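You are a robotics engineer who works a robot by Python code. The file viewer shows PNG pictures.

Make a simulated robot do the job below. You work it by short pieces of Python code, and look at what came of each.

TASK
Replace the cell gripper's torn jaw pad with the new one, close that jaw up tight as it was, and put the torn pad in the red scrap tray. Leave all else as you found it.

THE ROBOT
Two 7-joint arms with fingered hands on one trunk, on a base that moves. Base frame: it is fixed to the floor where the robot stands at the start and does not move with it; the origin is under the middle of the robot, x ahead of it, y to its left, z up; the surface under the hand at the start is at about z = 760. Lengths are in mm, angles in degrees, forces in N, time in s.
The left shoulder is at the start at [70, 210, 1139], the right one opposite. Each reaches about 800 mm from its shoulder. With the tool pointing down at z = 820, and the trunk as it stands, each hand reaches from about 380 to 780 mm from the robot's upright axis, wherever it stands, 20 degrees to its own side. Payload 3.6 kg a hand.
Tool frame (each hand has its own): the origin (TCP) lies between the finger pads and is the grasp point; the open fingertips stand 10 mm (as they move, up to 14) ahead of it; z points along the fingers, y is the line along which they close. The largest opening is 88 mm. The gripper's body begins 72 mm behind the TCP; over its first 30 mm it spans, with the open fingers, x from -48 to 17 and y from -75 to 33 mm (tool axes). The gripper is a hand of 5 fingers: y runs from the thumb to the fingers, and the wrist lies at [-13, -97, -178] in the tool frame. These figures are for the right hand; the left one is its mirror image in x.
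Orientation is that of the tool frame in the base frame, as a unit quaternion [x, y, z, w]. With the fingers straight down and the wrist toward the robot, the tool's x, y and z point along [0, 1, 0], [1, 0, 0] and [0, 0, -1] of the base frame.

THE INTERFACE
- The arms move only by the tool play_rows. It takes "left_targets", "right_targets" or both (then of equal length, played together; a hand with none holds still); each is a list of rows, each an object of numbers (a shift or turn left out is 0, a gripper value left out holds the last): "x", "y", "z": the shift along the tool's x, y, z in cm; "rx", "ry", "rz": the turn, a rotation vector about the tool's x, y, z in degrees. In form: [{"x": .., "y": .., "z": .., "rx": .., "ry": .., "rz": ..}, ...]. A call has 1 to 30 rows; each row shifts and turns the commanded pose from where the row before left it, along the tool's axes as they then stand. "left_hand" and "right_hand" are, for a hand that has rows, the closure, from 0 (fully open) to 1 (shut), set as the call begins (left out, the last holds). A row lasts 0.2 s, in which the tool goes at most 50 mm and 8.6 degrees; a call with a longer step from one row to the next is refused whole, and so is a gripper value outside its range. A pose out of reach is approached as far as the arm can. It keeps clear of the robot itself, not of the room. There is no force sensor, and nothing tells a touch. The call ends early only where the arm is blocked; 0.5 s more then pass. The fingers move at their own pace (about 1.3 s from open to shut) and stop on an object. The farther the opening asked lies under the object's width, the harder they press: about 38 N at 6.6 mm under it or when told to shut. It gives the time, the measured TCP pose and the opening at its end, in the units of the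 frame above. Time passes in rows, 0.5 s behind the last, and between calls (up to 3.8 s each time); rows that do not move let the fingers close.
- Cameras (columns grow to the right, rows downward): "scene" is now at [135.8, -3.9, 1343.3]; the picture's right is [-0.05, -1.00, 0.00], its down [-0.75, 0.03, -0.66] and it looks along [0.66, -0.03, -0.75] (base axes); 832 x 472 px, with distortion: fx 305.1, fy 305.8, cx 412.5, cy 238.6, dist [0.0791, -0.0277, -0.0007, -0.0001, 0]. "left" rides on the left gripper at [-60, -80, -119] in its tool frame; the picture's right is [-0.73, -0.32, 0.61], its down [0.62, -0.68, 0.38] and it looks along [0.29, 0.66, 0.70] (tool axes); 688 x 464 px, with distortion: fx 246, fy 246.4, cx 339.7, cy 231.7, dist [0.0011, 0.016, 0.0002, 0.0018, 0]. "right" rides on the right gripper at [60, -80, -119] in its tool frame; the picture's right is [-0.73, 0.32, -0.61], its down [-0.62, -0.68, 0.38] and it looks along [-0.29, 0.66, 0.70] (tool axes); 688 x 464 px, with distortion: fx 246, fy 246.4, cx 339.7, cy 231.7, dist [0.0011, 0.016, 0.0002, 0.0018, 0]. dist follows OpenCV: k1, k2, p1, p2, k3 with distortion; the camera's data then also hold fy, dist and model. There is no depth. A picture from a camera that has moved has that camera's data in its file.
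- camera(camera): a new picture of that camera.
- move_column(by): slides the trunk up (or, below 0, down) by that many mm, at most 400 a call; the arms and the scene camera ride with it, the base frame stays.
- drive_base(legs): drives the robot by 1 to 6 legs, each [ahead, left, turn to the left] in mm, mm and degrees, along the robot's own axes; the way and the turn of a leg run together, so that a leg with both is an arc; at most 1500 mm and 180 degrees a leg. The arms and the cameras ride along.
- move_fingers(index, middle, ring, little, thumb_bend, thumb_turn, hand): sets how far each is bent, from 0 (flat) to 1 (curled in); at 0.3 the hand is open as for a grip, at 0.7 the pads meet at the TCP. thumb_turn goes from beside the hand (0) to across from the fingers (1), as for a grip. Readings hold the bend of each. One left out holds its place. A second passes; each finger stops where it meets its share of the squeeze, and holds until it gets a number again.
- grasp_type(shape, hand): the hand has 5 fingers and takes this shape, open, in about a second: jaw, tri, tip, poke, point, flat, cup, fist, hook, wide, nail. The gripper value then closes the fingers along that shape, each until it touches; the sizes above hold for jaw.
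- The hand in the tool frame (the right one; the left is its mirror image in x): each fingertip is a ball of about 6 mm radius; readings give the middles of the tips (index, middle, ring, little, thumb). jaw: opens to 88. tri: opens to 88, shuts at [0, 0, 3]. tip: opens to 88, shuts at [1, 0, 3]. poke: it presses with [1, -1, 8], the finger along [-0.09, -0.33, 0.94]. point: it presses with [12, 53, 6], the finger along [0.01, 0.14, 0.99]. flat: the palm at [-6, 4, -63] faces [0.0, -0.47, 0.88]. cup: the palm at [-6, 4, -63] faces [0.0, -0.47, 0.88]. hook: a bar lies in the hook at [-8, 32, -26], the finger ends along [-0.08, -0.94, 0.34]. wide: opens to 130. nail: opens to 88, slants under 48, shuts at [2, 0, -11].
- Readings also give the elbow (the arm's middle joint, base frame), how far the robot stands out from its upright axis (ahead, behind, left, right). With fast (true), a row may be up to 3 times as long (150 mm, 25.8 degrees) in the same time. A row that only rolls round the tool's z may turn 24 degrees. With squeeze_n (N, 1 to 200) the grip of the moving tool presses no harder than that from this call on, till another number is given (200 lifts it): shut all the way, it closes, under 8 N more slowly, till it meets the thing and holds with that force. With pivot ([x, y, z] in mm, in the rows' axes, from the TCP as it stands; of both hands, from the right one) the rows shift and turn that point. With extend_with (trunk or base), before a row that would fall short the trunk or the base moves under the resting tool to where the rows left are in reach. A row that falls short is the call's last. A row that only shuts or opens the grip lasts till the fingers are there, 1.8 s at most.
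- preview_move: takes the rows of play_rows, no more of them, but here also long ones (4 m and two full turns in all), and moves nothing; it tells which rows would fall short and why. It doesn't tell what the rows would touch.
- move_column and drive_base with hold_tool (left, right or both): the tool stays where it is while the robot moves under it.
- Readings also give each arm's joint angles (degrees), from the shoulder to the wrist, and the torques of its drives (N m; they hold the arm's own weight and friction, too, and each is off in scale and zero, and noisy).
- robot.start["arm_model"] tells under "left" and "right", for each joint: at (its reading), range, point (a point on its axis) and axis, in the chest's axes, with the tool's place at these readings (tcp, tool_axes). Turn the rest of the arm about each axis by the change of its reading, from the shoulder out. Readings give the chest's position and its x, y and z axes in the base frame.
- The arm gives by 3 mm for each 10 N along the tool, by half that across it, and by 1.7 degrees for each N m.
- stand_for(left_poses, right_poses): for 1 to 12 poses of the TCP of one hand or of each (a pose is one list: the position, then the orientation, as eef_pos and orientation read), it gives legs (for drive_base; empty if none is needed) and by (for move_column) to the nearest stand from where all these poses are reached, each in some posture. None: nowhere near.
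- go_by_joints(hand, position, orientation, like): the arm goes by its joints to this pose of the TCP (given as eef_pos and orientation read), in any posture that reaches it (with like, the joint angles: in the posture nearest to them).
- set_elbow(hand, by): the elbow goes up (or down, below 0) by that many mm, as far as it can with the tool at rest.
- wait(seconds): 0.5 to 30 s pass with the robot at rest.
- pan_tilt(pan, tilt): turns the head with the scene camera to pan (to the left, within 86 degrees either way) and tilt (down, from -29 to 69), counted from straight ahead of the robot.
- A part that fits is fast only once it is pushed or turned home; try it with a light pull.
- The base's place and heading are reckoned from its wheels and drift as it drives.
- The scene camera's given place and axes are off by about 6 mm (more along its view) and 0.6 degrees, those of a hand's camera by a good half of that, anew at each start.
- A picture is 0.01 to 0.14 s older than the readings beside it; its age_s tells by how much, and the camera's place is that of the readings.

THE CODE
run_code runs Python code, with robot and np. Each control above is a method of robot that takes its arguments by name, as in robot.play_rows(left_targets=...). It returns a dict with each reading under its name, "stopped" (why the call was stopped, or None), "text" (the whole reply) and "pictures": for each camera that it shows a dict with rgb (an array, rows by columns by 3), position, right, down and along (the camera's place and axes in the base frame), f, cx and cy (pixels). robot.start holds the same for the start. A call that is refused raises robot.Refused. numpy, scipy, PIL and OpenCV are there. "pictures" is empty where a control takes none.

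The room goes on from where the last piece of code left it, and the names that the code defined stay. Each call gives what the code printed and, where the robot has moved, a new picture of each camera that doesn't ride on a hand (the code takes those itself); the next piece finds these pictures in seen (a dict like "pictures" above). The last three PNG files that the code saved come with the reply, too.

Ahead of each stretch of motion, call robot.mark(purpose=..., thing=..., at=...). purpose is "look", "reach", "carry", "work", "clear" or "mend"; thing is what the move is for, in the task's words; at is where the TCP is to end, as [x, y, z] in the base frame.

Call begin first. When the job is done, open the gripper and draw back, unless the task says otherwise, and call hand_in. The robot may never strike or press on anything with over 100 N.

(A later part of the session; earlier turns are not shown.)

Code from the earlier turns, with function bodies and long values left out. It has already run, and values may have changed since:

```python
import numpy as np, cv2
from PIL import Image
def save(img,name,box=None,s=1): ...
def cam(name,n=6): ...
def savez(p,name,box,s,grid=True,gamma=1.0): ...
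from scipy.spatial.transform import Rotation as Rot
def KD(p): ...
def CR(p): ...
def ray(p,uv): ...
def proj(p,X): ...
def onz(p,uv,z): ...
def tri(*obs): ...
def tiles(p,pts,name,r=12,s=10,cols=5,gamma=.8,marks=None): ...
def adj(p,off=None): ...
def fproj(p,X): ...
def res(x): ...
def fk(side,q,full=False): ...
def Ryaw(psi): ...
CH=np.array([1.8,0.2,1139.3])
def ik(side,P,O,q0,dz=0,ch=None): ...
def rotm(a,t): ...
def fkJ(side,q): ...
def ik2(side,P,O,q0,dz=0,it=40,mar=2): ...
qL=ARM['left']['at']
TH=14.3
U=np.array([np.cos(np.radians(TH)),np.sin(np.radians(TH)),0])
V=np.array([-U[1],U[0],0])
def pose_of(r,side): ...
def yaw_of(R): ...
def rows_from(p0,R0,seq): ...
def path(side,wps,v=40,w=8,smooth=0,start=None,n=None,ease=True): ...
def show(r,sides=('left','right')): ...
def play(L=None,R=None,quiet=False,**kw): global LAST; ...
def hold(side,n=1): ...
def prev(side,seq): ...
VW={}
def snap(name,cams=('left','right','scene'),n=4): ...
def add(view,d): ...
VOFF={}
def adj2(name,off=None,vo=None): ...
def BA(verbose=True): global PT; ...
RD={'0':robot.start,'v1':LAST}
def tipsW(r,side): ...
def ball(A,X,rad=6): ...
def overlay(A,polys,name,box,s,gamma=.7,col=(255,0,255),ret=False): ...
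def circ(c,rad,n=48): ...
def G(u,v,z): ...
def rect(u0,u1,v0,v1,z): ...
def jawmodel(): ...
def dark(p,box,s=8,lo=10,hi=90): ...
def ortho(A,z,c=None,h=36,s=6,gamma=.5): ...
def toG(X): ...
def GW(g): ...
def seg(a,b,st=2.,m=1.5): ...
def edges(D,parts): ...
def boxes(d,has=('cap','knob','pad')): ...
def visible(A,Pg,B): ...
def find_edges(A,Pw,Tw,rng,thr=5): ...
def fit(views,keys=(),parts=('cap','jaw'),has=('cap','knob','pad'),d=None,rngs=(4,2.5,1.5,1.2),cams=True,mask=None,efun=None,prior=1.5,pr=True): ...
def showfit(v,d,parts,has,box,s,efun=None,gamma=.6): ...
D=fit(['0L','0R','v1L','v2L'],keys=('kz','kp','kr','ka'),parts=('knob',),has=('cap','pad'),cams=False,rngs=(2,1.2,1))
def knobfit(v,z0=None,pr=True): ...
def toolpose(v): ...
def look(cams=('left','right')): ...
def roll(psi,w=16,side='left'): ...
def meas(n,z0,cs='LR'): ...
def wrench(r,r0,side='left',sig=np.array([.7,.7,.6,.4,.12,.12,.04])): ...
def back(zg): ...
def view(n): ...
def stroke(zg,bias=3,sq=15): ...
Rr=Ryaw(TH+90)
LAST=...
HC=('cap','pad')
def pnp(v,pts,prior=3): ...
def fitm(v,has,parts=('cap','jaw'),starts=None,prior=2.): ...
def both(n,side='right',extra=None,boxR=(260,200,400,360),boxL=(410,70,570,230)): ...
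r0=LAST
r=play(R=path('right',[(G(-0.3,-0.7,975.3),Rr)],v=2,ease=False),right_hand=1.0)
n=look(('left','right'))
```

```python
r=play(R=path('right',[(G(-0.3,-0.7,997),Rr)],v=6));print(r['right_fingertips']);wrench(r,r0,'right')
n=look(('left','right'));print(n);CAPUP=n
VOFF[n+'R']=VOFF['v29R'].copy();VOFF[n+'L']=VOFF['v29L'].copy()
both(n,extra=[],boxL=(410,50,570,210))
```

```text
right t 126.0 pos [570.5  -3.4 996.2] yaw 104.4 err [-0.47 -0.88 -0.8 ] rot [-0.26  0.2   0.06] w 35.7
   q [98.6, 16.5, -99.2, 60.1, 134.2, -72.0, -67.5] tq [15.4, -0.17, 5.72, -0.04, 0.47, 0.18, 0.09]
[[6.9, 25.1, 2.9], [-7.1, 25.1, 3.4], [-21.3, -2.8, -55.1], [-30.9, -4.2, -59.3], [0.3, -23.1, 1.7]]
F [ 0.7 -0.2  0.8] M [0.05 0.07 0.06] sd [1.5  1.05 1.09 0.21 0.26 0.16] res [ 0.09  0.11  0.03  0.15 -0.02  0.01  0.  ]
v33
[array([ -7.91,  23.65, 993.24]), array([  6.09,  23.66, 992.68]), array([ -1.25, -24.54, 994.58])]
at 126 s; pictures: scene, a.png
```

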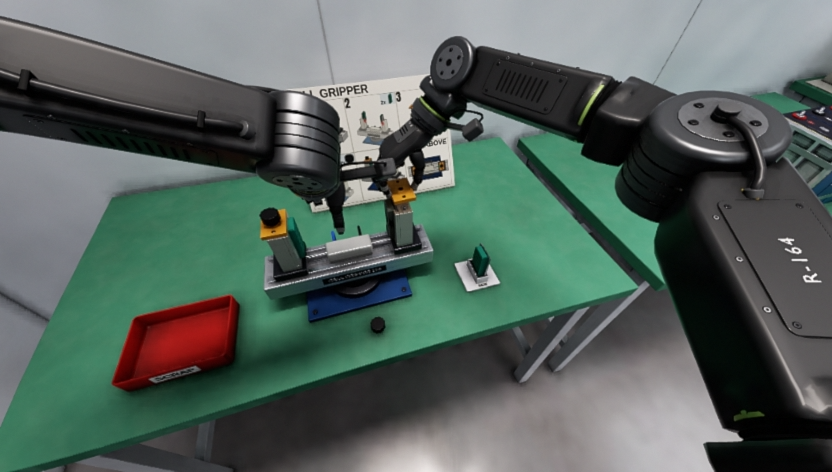

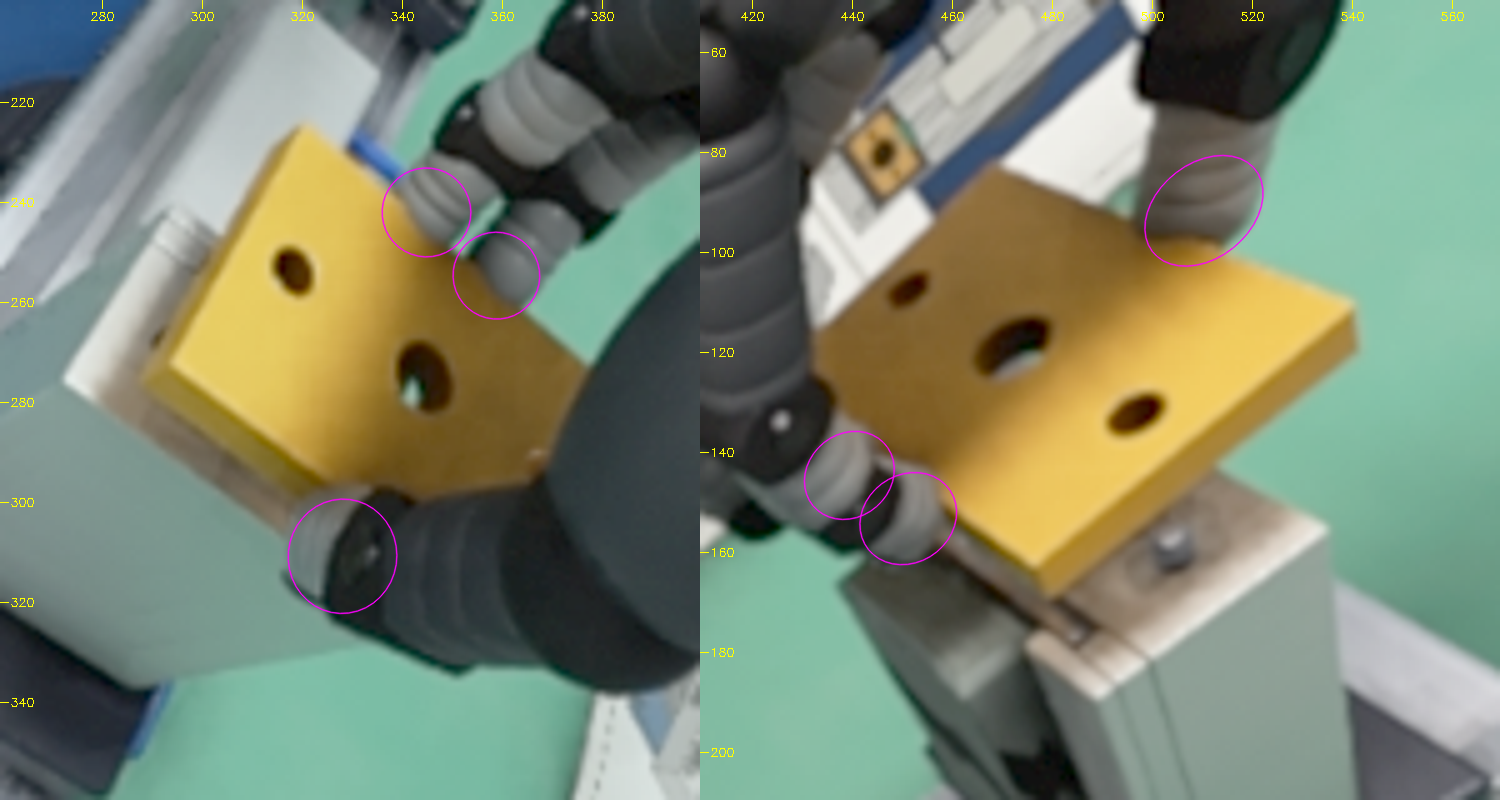

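```python
def camat(side,P,R):
    v='v33'+side[0].upper();p0,R0=pose_of(RD['v33'],side);A0=adj2(v,vo=np.zeros(6));M=R@R0.T;A=dict(A0)
    A['position']=P+M@(A0['position']-p0)
    for k in ('right','down','along'):A[k]=M@A0[k]
    return A
qn=np.array(LAST['right_joint angles'])
for g,psi in [((60,-170,1040),104),((60,-170,1040),90),((70,-160,1020),90),((80,-150,1010),95),((80,-130,1000),104),((60,-200,1020),85)]:
    P=G(*g);q,e=ik2('right',P,Ryaw(psi),qn,0,it=80);A=camat('right',P,Ryaw(psi));Pp=fkJ('right',q)[3]+CH
    print(g,psi,q.round(),round(e,1),'slot px',fproj(A,G(0,15,965))[0].round(),'new px',fproj(A,G(-71,-158,843))[0].round(),'cam',toG(A['position']).round(),'wrist',toG(Pp[5]).round(),'elb',toG(Pp[3]).round())
for g in [(-71,-158,835),(-71,-130,900),(-71,-60,990),(-40,0,1045),(0,20,1045)]:
    P=G(*g);q,e=ik2('left',P,Ryaw(TH-90),qL,0,it=80);Pp=fkJ('left',q)[3]+CH;print(g,q.round(),round(e,1),'wrist',toG(Pp[5]).round(),'elb',toG(Pp[3]).round())
```

```text
(60, -170, 1040) 104 [ 108.   18. -128.   39.  162.  -79.  -94.] 53.2 slot px [314. 145.] new px [135. 244.] cam [  -1. -251. 1156.] wrist [  16. -247. 1209.] elb [-276. -219. 1217.]
(60, -170, 1040) 90 [ 106.   16. -127.   31.  162.  -79.  -84.] 25.6 slot px [279. 126.] new px [106. 269.] cam [ -19. -234. 1156.] wrist [  21. -257. 1213.] elb [-268. -210. 1208.]
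(70, -160, 1020) 90 [ 103.   13. -127.   27.  162.  -79.  -85.] 25.9 slot px [276. 112.] new px [ 82. 269.] cam [  -9. -224. 1136.] wrist [  30. -247. 1194.] elb [-259. -197. 1192.]
(80, -150, 1010) 95 [ 102.   12. -126.   27.  162.  -79.  -89.] 37.8 slot px [284. 110.] new px [ 67. 258.] cam [   7. -220. 1126.] wrist [  34. -235. 1184.] elb [-255. -190. 1186.]
(80, -130, 1000) 104 [ 102.   11. -127.   30.  162.  -79.  -94.] 48.3 slot px [305. 124.] new px [ 66. 248.] cam [  19. -211. 1116.] wrist [  38. -212. 1173.] elb [-253. -186. 1186.]
(60, -200, 1020) 85 [ 103.   17. -127.   27.  162.  -79.  -84.] 21.6 slot px [278.  91.] new px [115. 244.] cam [ -24. -257. 1136.] wrist [  17. -286. 1195.] elb [-268. -216. 1192.]
(-71, -158, 835) [ 79.  -4. -98.  55.  98. -42. -22.] 0.0 wrist [ -58.  -61. 1013.] elb [-159.  206. 1078.]
(-71, -130, 900) [ 86.   4. -96.  69.  97. -46. -14.] 0.0 wrist [ -58.  -33. 1078.] elb [-139.  246. 1116.]
(-71, -60, 990) [ 95.  18. -92.  86. 101. -54. -10.] 0.0 wrist [ -58.   37. 1168.] elb [-127.  321. 1165.]
(-40, 0, 1045) [ 99.  27. -88.  86. 108. -61. -18.] 0.0 wrist [ -27.   97. 1223.] elb [-132.  368. 1185.]
(0, 20, 1045) [ 98.  27. -87.  78. 111. -64. -27.] 0.0 wrist [  13.  117. 1223.] elb [-131.  368. 1180.]
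at 126 s; pictures: none, as the robot has not moved
```

```python
for g,psi in [((60,-170,1040),74),((60,-170,1040),60),((40,-190,1050),74),((0,-260,1060),74),((0,-260,1060),85),((-20,-290,1040),85),((-20,-290,1040),74),((20,-240,1040),74),((30,-210,1040),70)]:
    P=G(*g);q,e=ik2('right',P,Ryaw(psi),qn,0,it=80,mar=4);A=camat('right',P,Ryaw(psi));Pp=fkJ('right',q)[3]+CH
    print(g,psi,q.round(),round(e,1),'slot px',fproj(A,G(0,15,965))[0].round(),'new px',fproj(A,G(-71,-158,843))[0].round(),'cam',toG(A['position']).round(),'wrist',toG(Pp[5]).round(),'elb',toG(Pp[3]).round())
```

```text
(60, -170, 1040) 74 [ 102.   17. -109.   28.  143.  -77.  -67.] 0.2 slot px [229. 109.] new px [ 79. 309.] cam [ -33. -209. 1156.] wrist [  22. -260. 1218.] elb [-266. -212. 1193.]
(60, -170, 1040) 60 [ 104.   25. -105.   47.  131.  -64.  -45.] 0.0 slot px [174. 100.] new px [ 64. 351.] cam [ -40. -186. 1156.] wrist [   1. -248. 1218.] elb [-291. -251. 1201.]
(40, -190, 1050) 74 [ 102.   25. -101.   39.  134.  -77.  -63.] 0.1 slot px [247. 112.] new px [118. 289.] cam [ -53. -229. 1166.] wrist [   2. -280. 1228.] elb [-287. -247. 1196.]
(0, -260, 1060) 74 [ 112.   32. -123.   43.  153.  -77.  -73.] 0.2 slot px [278.  95.] new px [179. 235.] cam [ -93. -299. 1176.] wrist [ -38. -350. 1238.] elb [-322. -280. 1226.]
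(0, -260, 1060) 85 [ 115.   32. -131.   47.  160.  -77.  -83.] 21.6 slot px [311. 116.] new px [199. 230.] cam [ -84. -317. 1176.] wrist [ -40. -343. 1233.] elb [-326. -279. 1237.]
(-20, -290, 1040) 85 [ 114.   36. -133.   49.  160.  -77.  -87.] 19.7 slot px [332. 103.] new px [226. 211.] cam [-104. -347. 1156.] wrist [ -58. -373. 1214.] elb [-339. -295. 1230.]
(-20, -290, 1040) 74 [ 109.   38. -119.   46.  148.  -77.  -74.] 0.2 slot px [298.  77.] new px [204. 211.] cam [-113. -329. 1156.] wrist [ -58. -380. 1218.] elb [-340. -302. 1213.]
(20, -240, 1040) 74 [ 105.   29. -113.   39.  145.  -77.  -70.] 0.2 slot px [269.  85.] new px [156. 242.] cam [ -73. -279. 1156.] wrist [ -18. -330. 1218.] elb [-304. -267. 1203.]
(30, -210, 1040) 70 [ 103.   30. -102.   46.  133.  -73.  -59.] 0.0 slot px [246.  91.] new px [131. 274.] cam [ -66. -243. 1156.] wrist [ -14. -297. 1218.] elb [-305. -271. 1195.]
at 126 s; pictures: none, as the robot has not moved
```

```python
RW=(G(60,-170,1040),Ryaw(66))
sr=path('right',[(G(8,-25,1025),Ryaw(98)),RW],v=25,w=6,smooth=3);print(len(sr))
Rl=Ryaw(TH)
sl=path('left',[(G(-15,50,1010),Rl),(G(0,28,995),Rl)],n=len(sr)-1,smooth=2);sl=hold('left',2)+sl
prev('right',sr);prev('left',sl)
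robot.mark(purpose='reach',thing="torn pad",at=G(0,27,957).round().tolist())
r=robot.grasp_type(shape='tip',hand='left');print(r['left_fingertips'])
r=play(L=sl,R=sr,left_hand=0.38);print(r['left_fingertips'],r['right_fingertips'])
n=look(('left','right','scene'));print(n)
savez(VW[n+'L'],'a.png',(300,190,500,390),5,gamma=.6)
savez(VW[n+'R'],'b.png',(0,0,688,464),2,gamma=.7)
```

```text
9
every row is in reach
right fingertips at the last pose, as now bent (base frame): [[675.0, -126.0, 1037.0], [688.0, -132.0, 1037.0], [689.0, -163.0, 1095.0], [698.0, -168.0, 1099.0], [662.0, -173.0, 1038.0]]
every row is in reach
left fingertips at the last pose, as now bent (base frame): [[596.0, 26.0, 991.0], [592.0, 41.0, 991.0], [554.0, 44.0, 1041.0], [551.0, 54.0, 1046.0], [535.0, 18.0, 991.0]]
[[0.3, 48.7, 1.4], [7.7, -3.2, -36.4], [21.7, -6.2, -46.3], [30.2, -7.0, -52.2], [0.2, -48.7, 1.2]]
left t 130.3 pos [565.3  26.5 993.7] yaw 14.2 err [ 1.13  1.14 -1.3 ] rot [-0.18  0.14 -0.08] w 55.2
   q [120.4, 13.6, -121.7, 96.5, 78.7, -66.6, 99.5] tq [14.71, 1.15, 5.34, -2.47, -0.39, -0.02, -0.03]
right t 130.3 pos [ 672.3 -152.  1038.8] yaw 66.2 err [ 1.08 -0.32 -1.2 ] rot [-0.2   0.16  0.21] w 35.4
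   q [102.3, 23.9, -101.8, 43.0, 130.9, -69.5, -52.2] tq [15.89, -1.09, 4.39, -0.42, 0.39, 0.33, 0.13]
[[-0.3, 33.4, 2.4], [9.1, -3.6, -38.6], [20.5, -6.4, -46.3], [30.2, -7.0, -52.2], [-0.1, -34.3, 3.2]] [[6.9, 25.1, 2.9], [-8.2, 24.8, 2.5], [-21.3, -2.8, -55.1], [-30.9, -4.2, -59.3], [0.8, -21.3, 1.5]]
v34
at 130 s; pictures: scene, a.png, b.png
```

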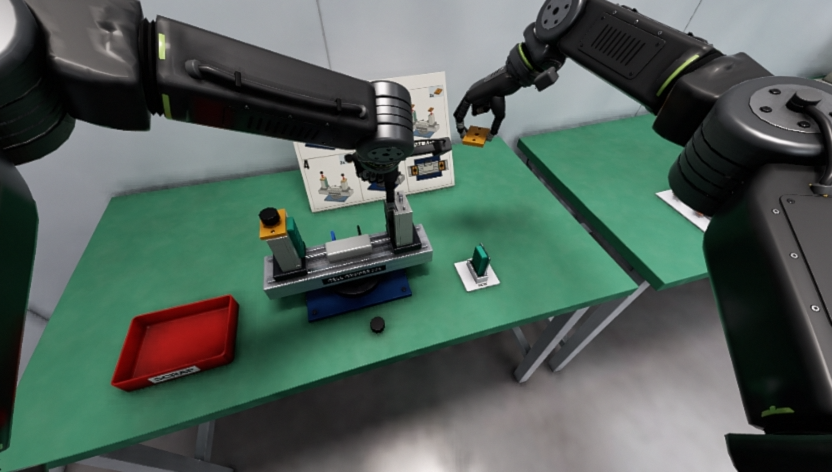

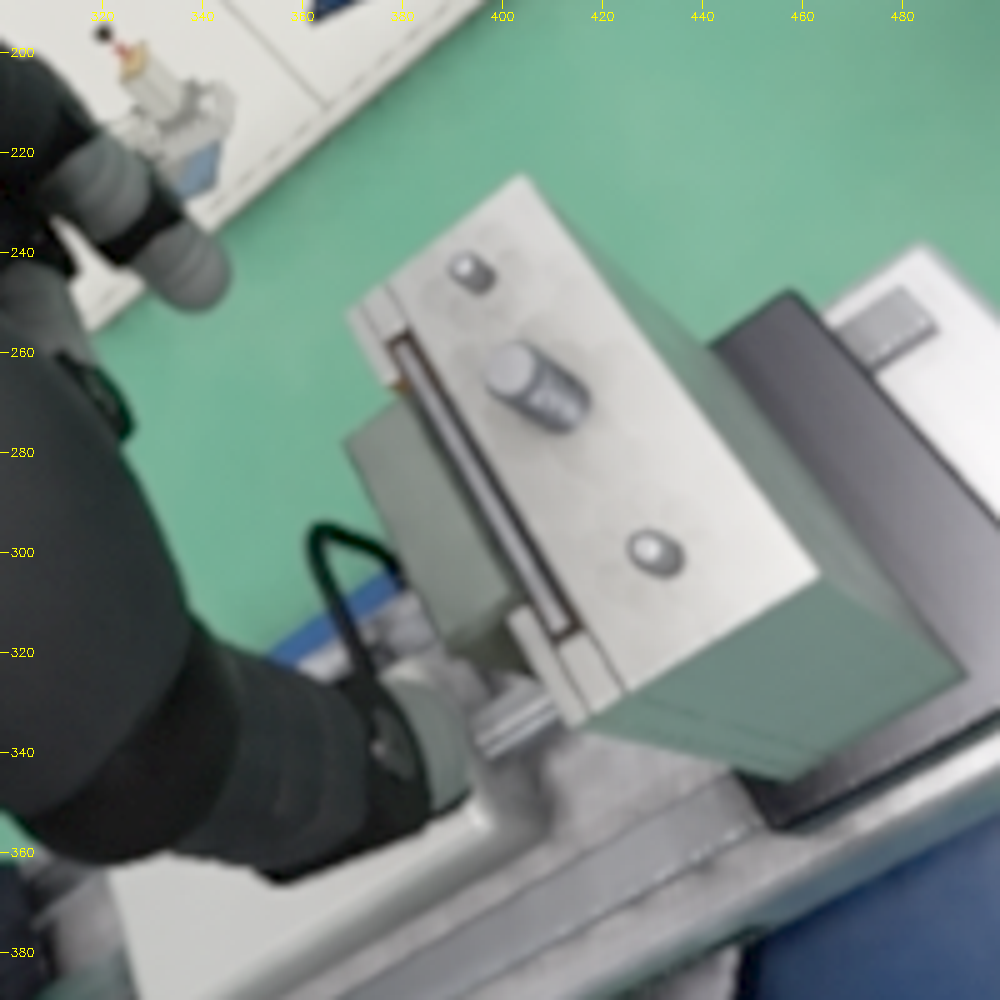

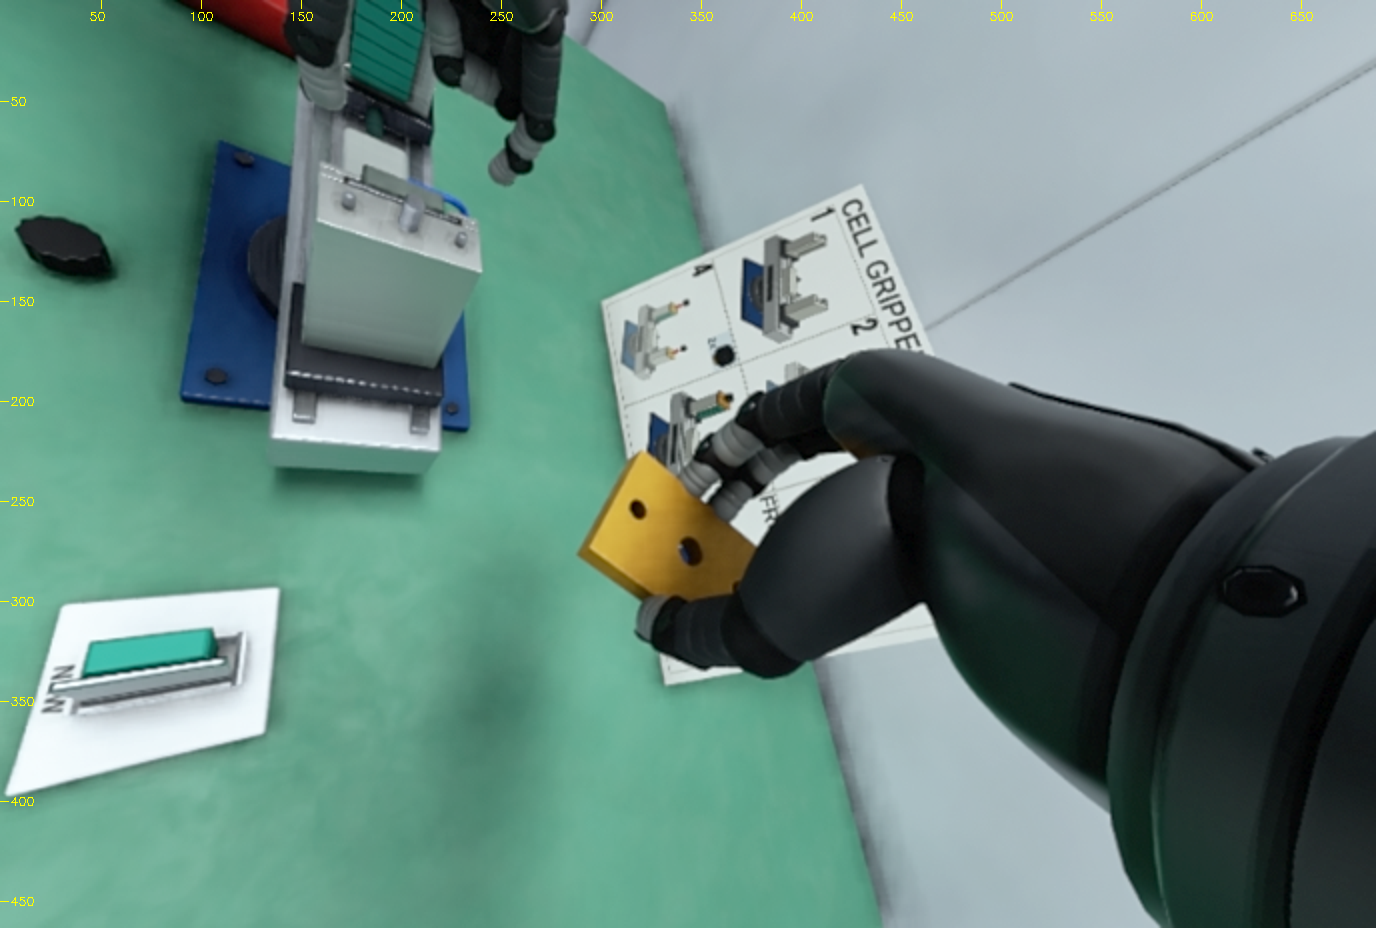

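```python
HP=('pad',);PJ=('jaw','top')
for v in ('v34L','v34R'):
    VOFF[v]=np.zeros(6) if v[-1]=='L' else np.array([-4,-.5,1,0,0,0.]);fit([v],parts=PJ,has=HP,rngs=(5,3,1.5),pr=False);fitm(v,HP,PJ,starts=5)
D2=fit(['v34L','v34R'],keys=('jz','ju','jv0','jv1'),parts=PJ,has=HP,rngs=(2,1.2,1))
Image.fromarray(np.hstack([showfit('v34L',D2,PJ,HP,(350,210,520,380),4),showfit('v34R',D2,PJ,HP,(110,60,280,230),4)])).save('a.png')
Image.fromarray(ortho(adj2('v34L'),D2['jz'],c=G(0,8,0),h=36,s=14,gamma=.9)).save('b.png')
for v in ('v34L',):
    p,R=toolpose(v);print(v,toG(p),toG(RD[v[:-1]]['left_eef_pos']),'yaw %.1f'%yaw_of(R),R[:,2]*57.3)
T=tipsW(RD['v34'],'left')[[0,4]]
A=adj2('v34R');a=overlay(A,[ball(A,t) for t in T],'',(130,0,290,160),5,gamma=.55,ret=True)
A=adj2('v34L');b=overlay(A,[ball(A,t) for t in T],'',(290,210,450,370),5,gamma=.55,ret=True)
Image.fromarray(np.hstack([a,b])).save('c.png');print([toG(t) for t in T])
```

```text
v34L score 124 [-1.63  1.24  1.03  0.14  0.47  0.03]
v34R score 112 [-3.59 -3.96 -0.76 -0.73  0.36 -0.81]
v34L 219 med 0.18 [1.35 1.44 1.61 0.15 0.02 0.1 ]
v34R 233 med 0.23 [-5.72 -0.22  2.04 -0.28  0.32 -0.39]
{'jz': 963.26, 'ju': 31.91, 'jv0': -13.88, 'jv1': 18.8}
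v34L [  1.31  29.01 991.29] [  1.38  28.82 993.7 ] yaw 14.1 [ -0.08  -0.16 -57.3 ]
[array([ 34.77,  28.47, 991.2 ]), array([-32.93,  28.76, 990.61])]
at 130 s; pictures: a.png, b.png, c.png
```

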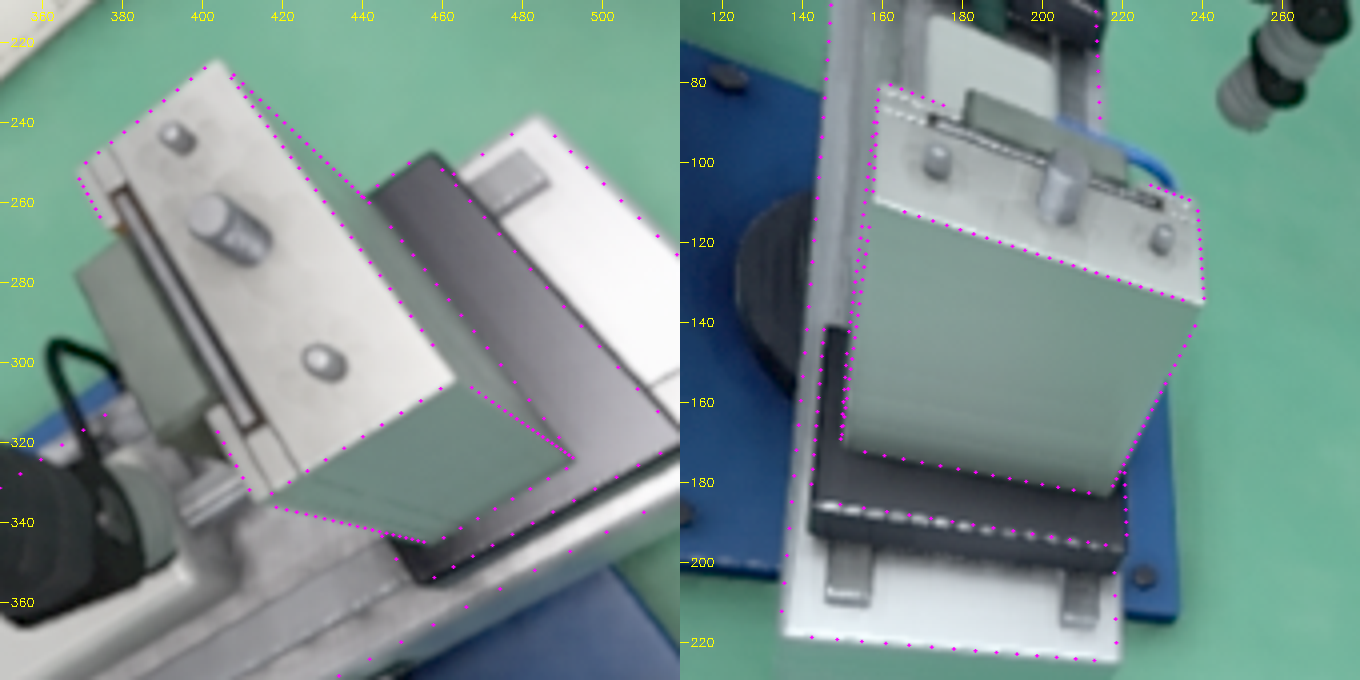

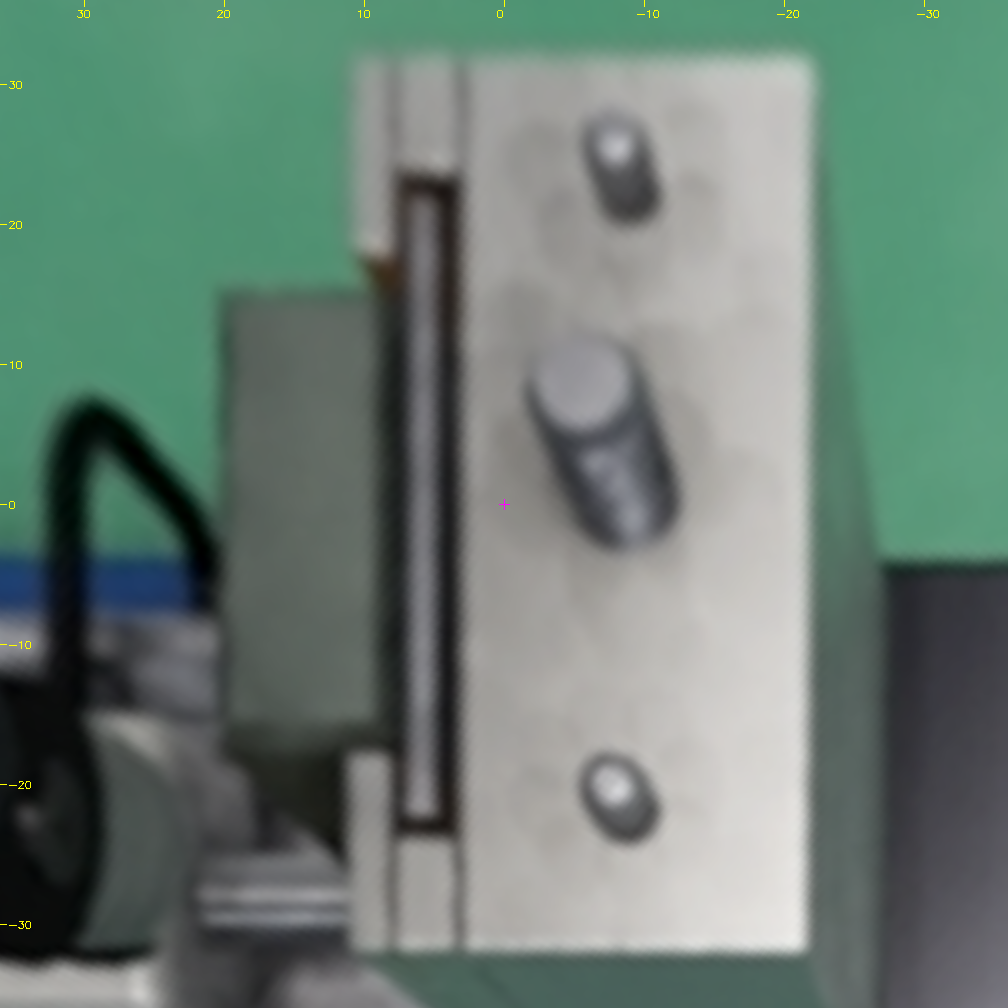

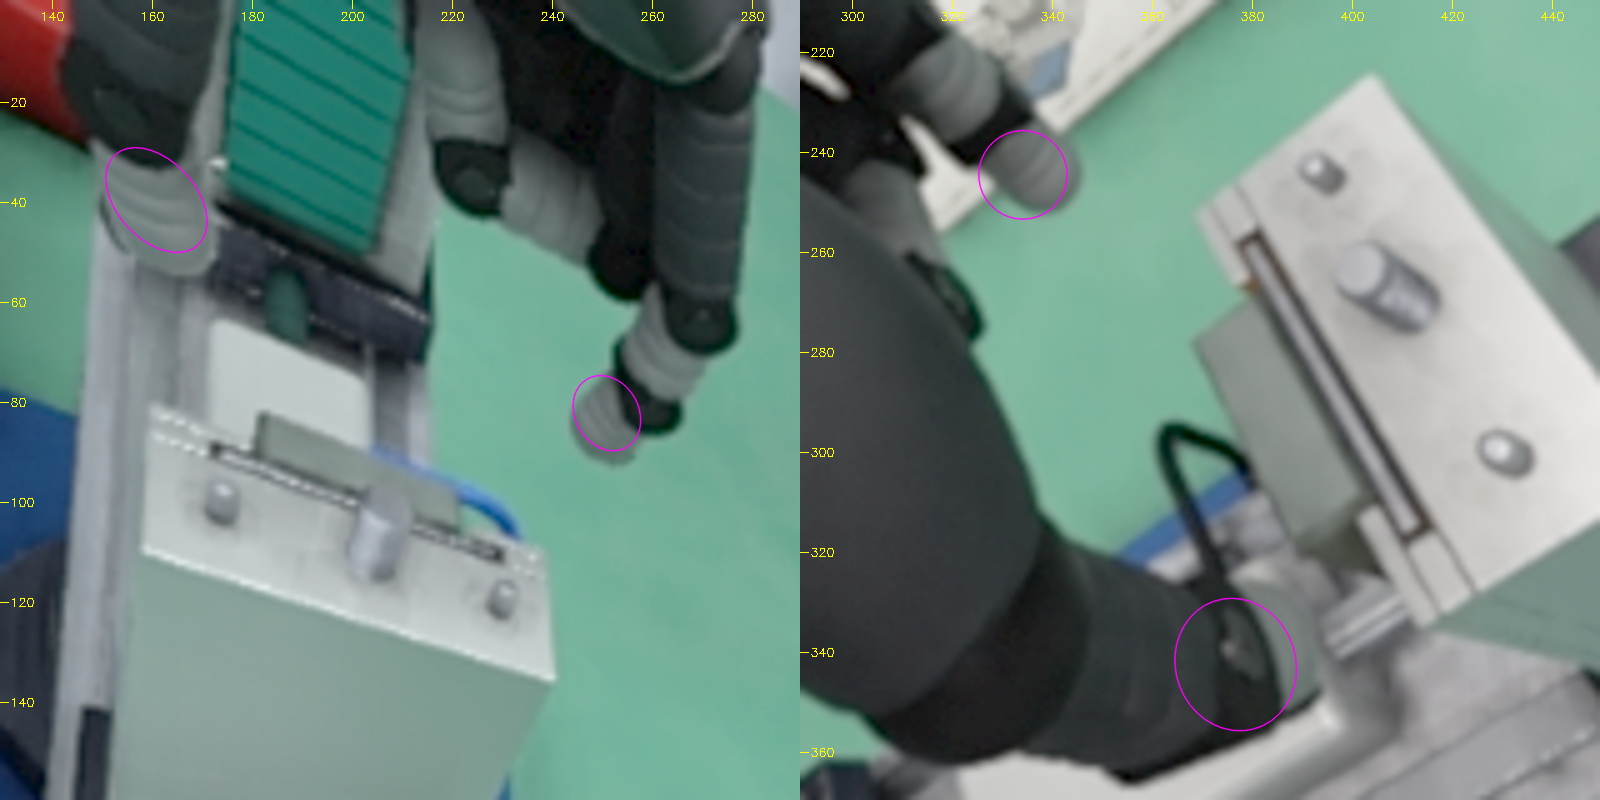

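```python
D.update(jz=964.3,ju=31.9,jv0=-13.1,jv1=19.7,ct=7.9)
fit(['v34L','v34R'],parts=PJ,has=HP,rngs=(2,1.2,1))
def lean(R,axis,deg): return Rot.from_rotvec(np.radians(deg)*np.array(axis)).as_matrix()@R
Rp=lean(Ryaw(TH),U,-10);print(Rp[:,2]@V)
r0=LAST
r=play(L=path('left',[(G(-1,27,975),Rp),(G(-1,26.2,958.5),Rp)],v=10,w=5,smooth=1));print(r['left_fingertips']);wrench(r,r0)
n=look(('left','right'));print(n)
VOFF[n+'R']=VOFF['v34R'].copy();VOFF[n+'L']=VOFF['v34L'].copy()
fit([n+'L'],parts=PJ,has=HP,rngs=(4,2,1.2));fit([n+'R'],parts=PJ,has=HP,rngs=(2,1.2))
p,R=toolpose(n+'L');print(toG(p))
def both2(n,boxR=(130,40,260,170),boxL=(290,200,450,360),idx=[0,4],ex=[]):
    T=tipsW(RD[n],'left')[idx]
    A=adj2(n+'R');a=overlay(A,[ball(A,t) for t in T]+ex,'',boxR,800/(boxR[3]-boxR[1]),gamma=.55,ret=True)
    A=adj2(n+'L');b=overlay(A,[ball(A,t) for t in T]+ex,'',boxL,800/(boxL[3]-boxL[1]),gamma=.55,ret=True)
    h=min(len(a),len(b));Image.fromarray(np.hstack([a[:h],b[:h]])).save('a.png');print([toG(t) for t in T])
both2(n)
```

```text
v34L 223 med 0.20 [-0.86  1.81  1.16  0.22  0.35 -0.03]
v34R 232 med 0.29 [-4.51 -2.18  0.08 -0.49  0.38 -0.6 ]
-0.1736481776669303
left t 131.8 pos [563.8  24.8 958.6] yaw 14.5 err [0.16 1.43 0.1 ] rot [0.24 0.24 0.2 ] w 55.4
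   q [115.6, 18.5, -122.4, 101.9, 67.8, -59.4, 110.9] tq [13.8, -0.17, 6.06, -2.38, -0.33, 0.09, -0.03]
[[-0.3, 33.4, 2.4], [9.1, -3.6, -38.6], [20.5, -6.4, -46.3], [30.2, -7.0, -52.2], [-0.1, -34.3, 3.2]]
F [ 0.3 -2.3 -1. ] M [0.25 0.02 0.14] sd [1.43 1.37 1.42 0.23 0.23 0.15] res [ 0.46  0.48 -0.52  0.17 -0.01  0.05  0.  ]
v35
v35L 168 med 0.16 [-1.35  0.78  0.77  0.11  0.36  0.04]
v35R 220 med 0.33 [-4.59 -2.49  0.24 -0.54  0.37 -0.59]
[ -0.18  28.35 957.99]
[array([ 32.9 ,  26.96, 956.18]), array([-34.8 ,  26.79, 955.57])]
at 132 s; pictures: scene, a.png
```

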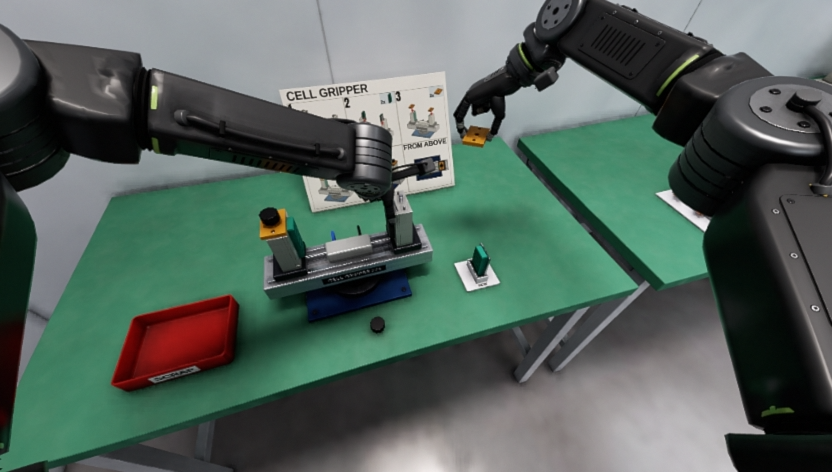

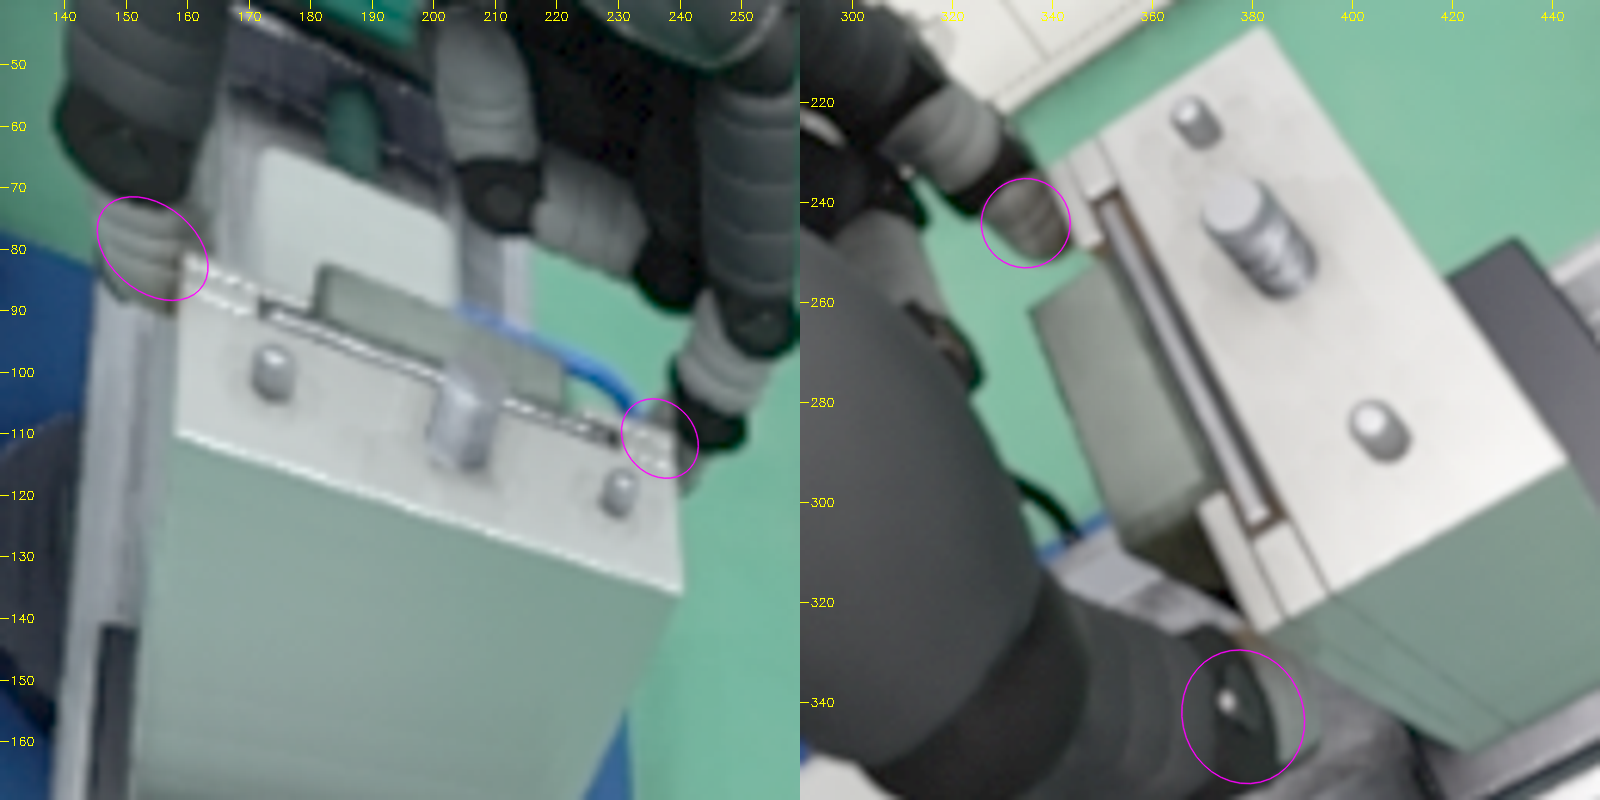

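```python
r0=LAST
r=play(L=[(G(-0.5,26.2,956.5),Rp)],left_hand=1.0,squeeze_n=16);
r=play(L=hold('left'),left_hand=1.0,quiet=True) if r['left_grip_width']>36 else r
print(r['left_fingertips'],r['left_grip_width']);wrench(r,r0)
n=look(('left','right'));print(n)
VOFF[n+'R']=VOFF['v35R'].copy();VOFF[n+'L']=VOFF['v35L'].copy()
fit([n+'L'],parts=PJ,has=HP,rngs=(4,2,1.2))
both2(n)
```

```text
left t 132.7 pos [565.2  24.1 956. ] yaw 14.5 err [ 1.07  0.61 -0.5 ] rot [0.24 0.24 0.2 ] w 38.2
   q [115.3, 18.5, -122.5, 101.9, 67.5, -59.3, 111.0] tq [14.26, 0.38, 5.8, -2.33, -0.41, 0.01, -0.01]
[[-0.2, 19.1, 3.9], [8.1, -2.5, -42.5], [21.0, -5.4, -49.5], [30.0, -7.3, -54.5], [0.0, -21.8, 2.0]] 27.5
F [-1.   0.8  1.6] M [-0.03 -0.05  0.01] sd [1.43 1.37 1.42 0.23 0.23 0.15] res [-0.38  0.13  0.39 -0.08  0.01 -0.01 -0.  ]
v36
v36L 167 med 0.14 [0.18 0.62 1.24 0.08 0.36 0.11]
[array([ 20.07,  25.66, 951.93]), array([-20.83,  26.04, 953.89])]
at 134 s; pictures: scene, a.png
```

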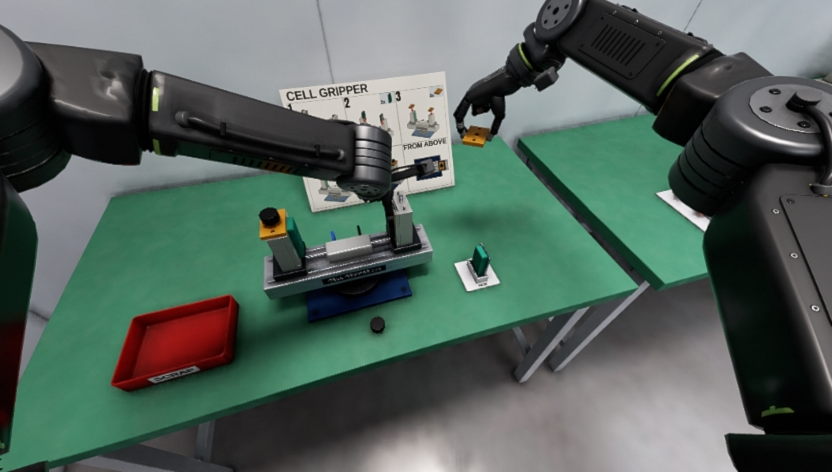

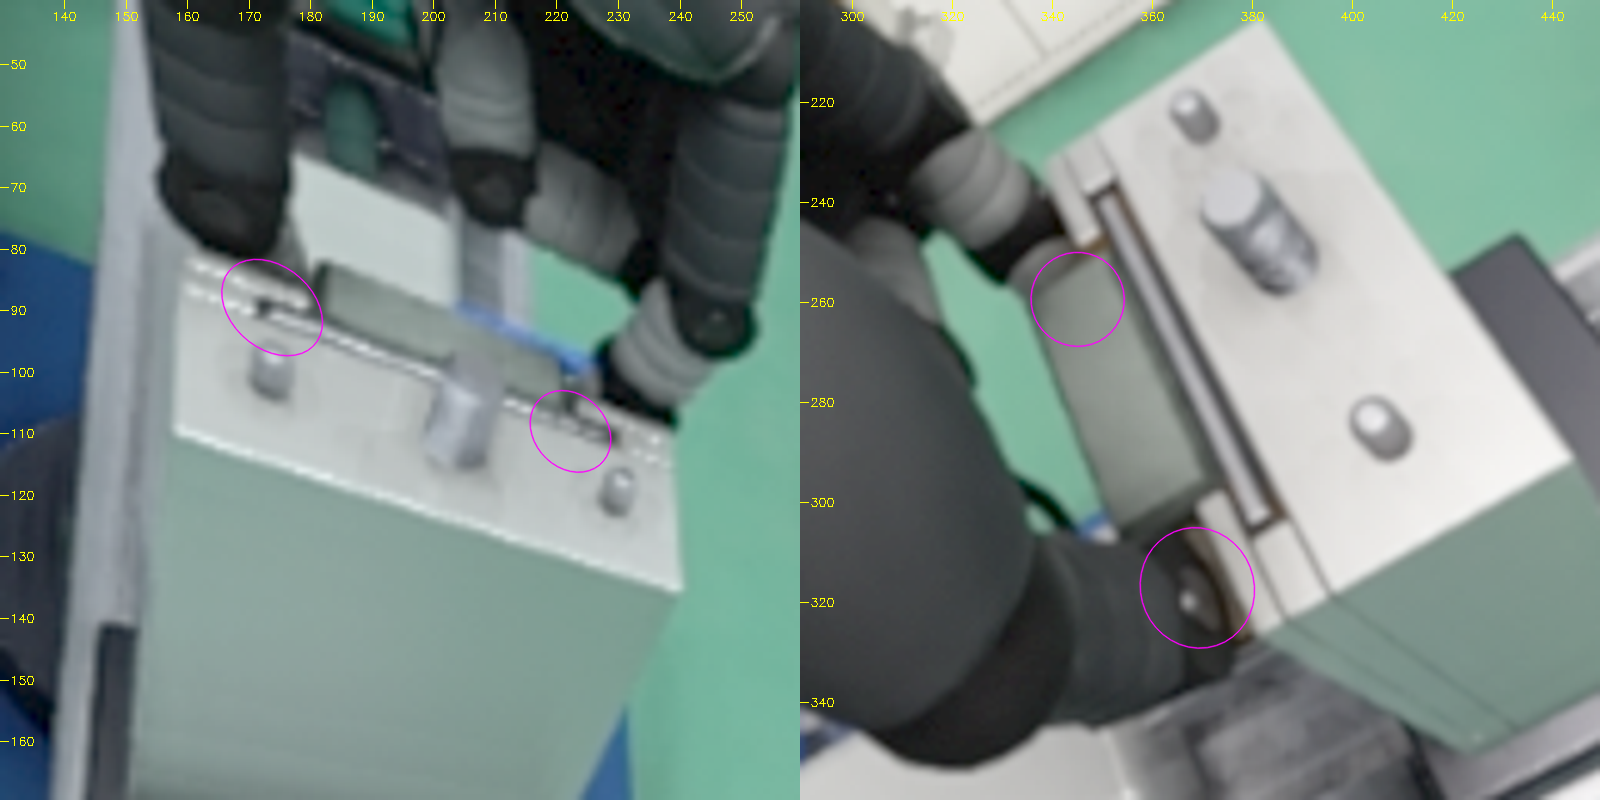

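```python
robot.mark(purpose='work',thing="torn pad",at=G(0,26,1055).round().tolist())
r0=LAST
r=play(L=path('left',[(G(-0.5,26.2,976.5),Rp)],v=5));print(r['left_fingertips']);wrench(r,r0)
n=look(('left','right'));print(n)
VOFF[n+'R']=VOFF['v35R'].copy();VOFF[n+'L']=VOFF['v35L'].copy()
fit([n+'L'],parts=PJ,has=HP,rngs=(4,2,1.2))
both2(n,boxR=(130,20,280,170))
```

```text
left t 135.0 pos [565.9  23.8 975.1] yaw 14.5 err [ 1.77  0.31 -1.4 ] rot [0.24 0.24 0.2 ] w 24.7
   q [117.3, 18.8, -121.7, 101.8, 70.1, -59.9, 109.1] tq [15.25, 0.67, 6.42, -2.75, -0.4, -0.06, 0.0]
[[1.2, 17.7, 2.8], [8.0, -2.3, -49.2], [21.1, -5.0, -54.8], [31.3, -5.2, -58.9], [-0.6, -21.9, 2.8]]
F [0.2 0.7 1.5] M [-0.07  0.1  -0.03] sd [1.43 1.36 1.39 0.23 0.23 0.15] res [ 0.23 -0.28 -0.24  0.1  -0.02 -0.01  0.  ]
v37
v37L 181 med 0.16 [0.32 0.47 1.96 0.15 0.37 0.15]
[array([ 18.98,  26.83, 972.08]), array([-20.61,  24.92, 972.51])]
at 135 s; pictures: scene, a.png
```

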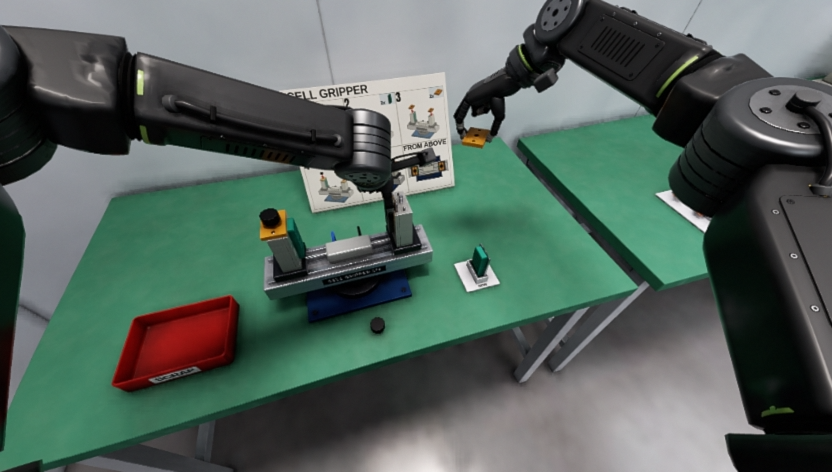

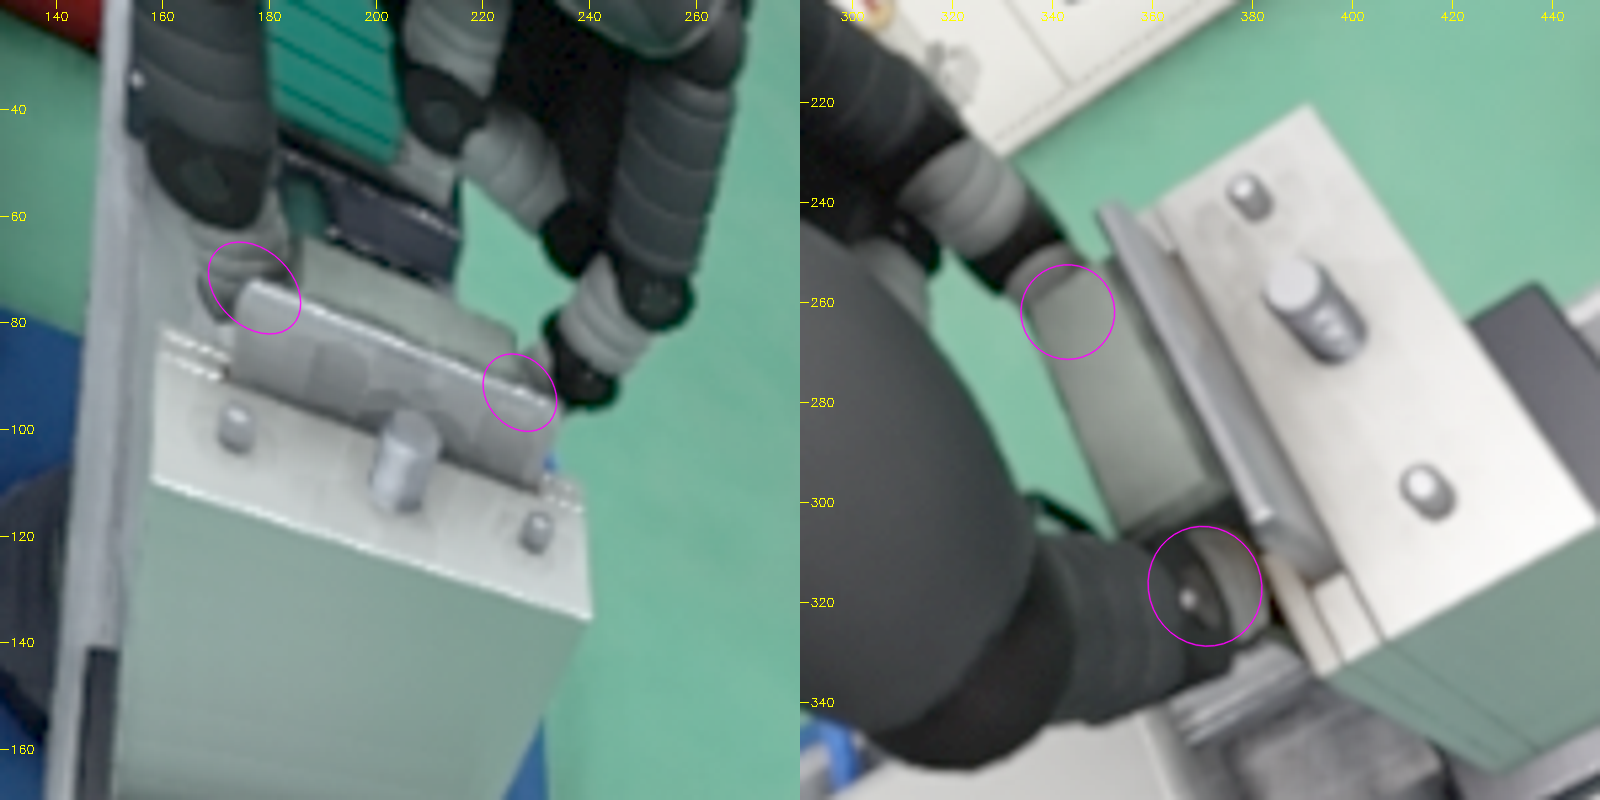

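```python
r=play(L=path('left',[(G(-0.5,26.2,1052),Rp)],v=11));print(r['left_fingertips']);wrench(r,r0)
n=look(('left','right','scene'));print(n)
VOFF[n+'R']=VOFF['v35R'].copy();VOFF[n+'L']=VOFF['v35L'].copy()
fit([n+'L'],parts=PJ,has=HP,rngs=(4,2,1.2));fit([n+'R'],parts=PJ,has=HP,rngs=(2,1.2))
both2(n,boxR=(130,0,280,150),boxL=(310,220,470,380))
savez(VW[n+'S'],'b.png',(360,140,440,230),10,gamma=.6)
```

```text
left t 137.4 pos [ 565.8   23.6 1051.3] yaw 14.6 err [ 1.67  0.11 -0.7 ] rot [0.09 0.07 0.3 ] w 24.8
   q [124.4, 20.1, -117.2, 99.5, 80.8, -63.8, 100.0] tq [14.54, 0.08, 5.87, -3.15, -0.41, 0.12, 0.03]
[[1.2, 17.7, 2.8], [8.0, -2.3, -49.2], [20.8, -4.1, -55.3], [31.3, -5.2, -58.9], [1.9, -21.7, 1.8]]
F [ 2.3 -0.5 -0.3] M [-0.04  0.21 -0.02] sd [1.41 1.32 1.25 0.23 0.23 0.14] res [ 0.11  0.06 -0.08  0.29 -0.05 -0.    0.  ]
v38
v38L 193 med 0.15 [ 0.    0.29  1.24  0.01  0.31 -0.12]
v38R 224 med 0.26 [-4.5  -2.03  0.31 -0.47  0.37 -0.56]
[array([  18.84,   26.68, 1048.32]), array([ -20.56,   27.34, 1049.22])]
at 137 s; pictures: scene, a.png, b.png
```

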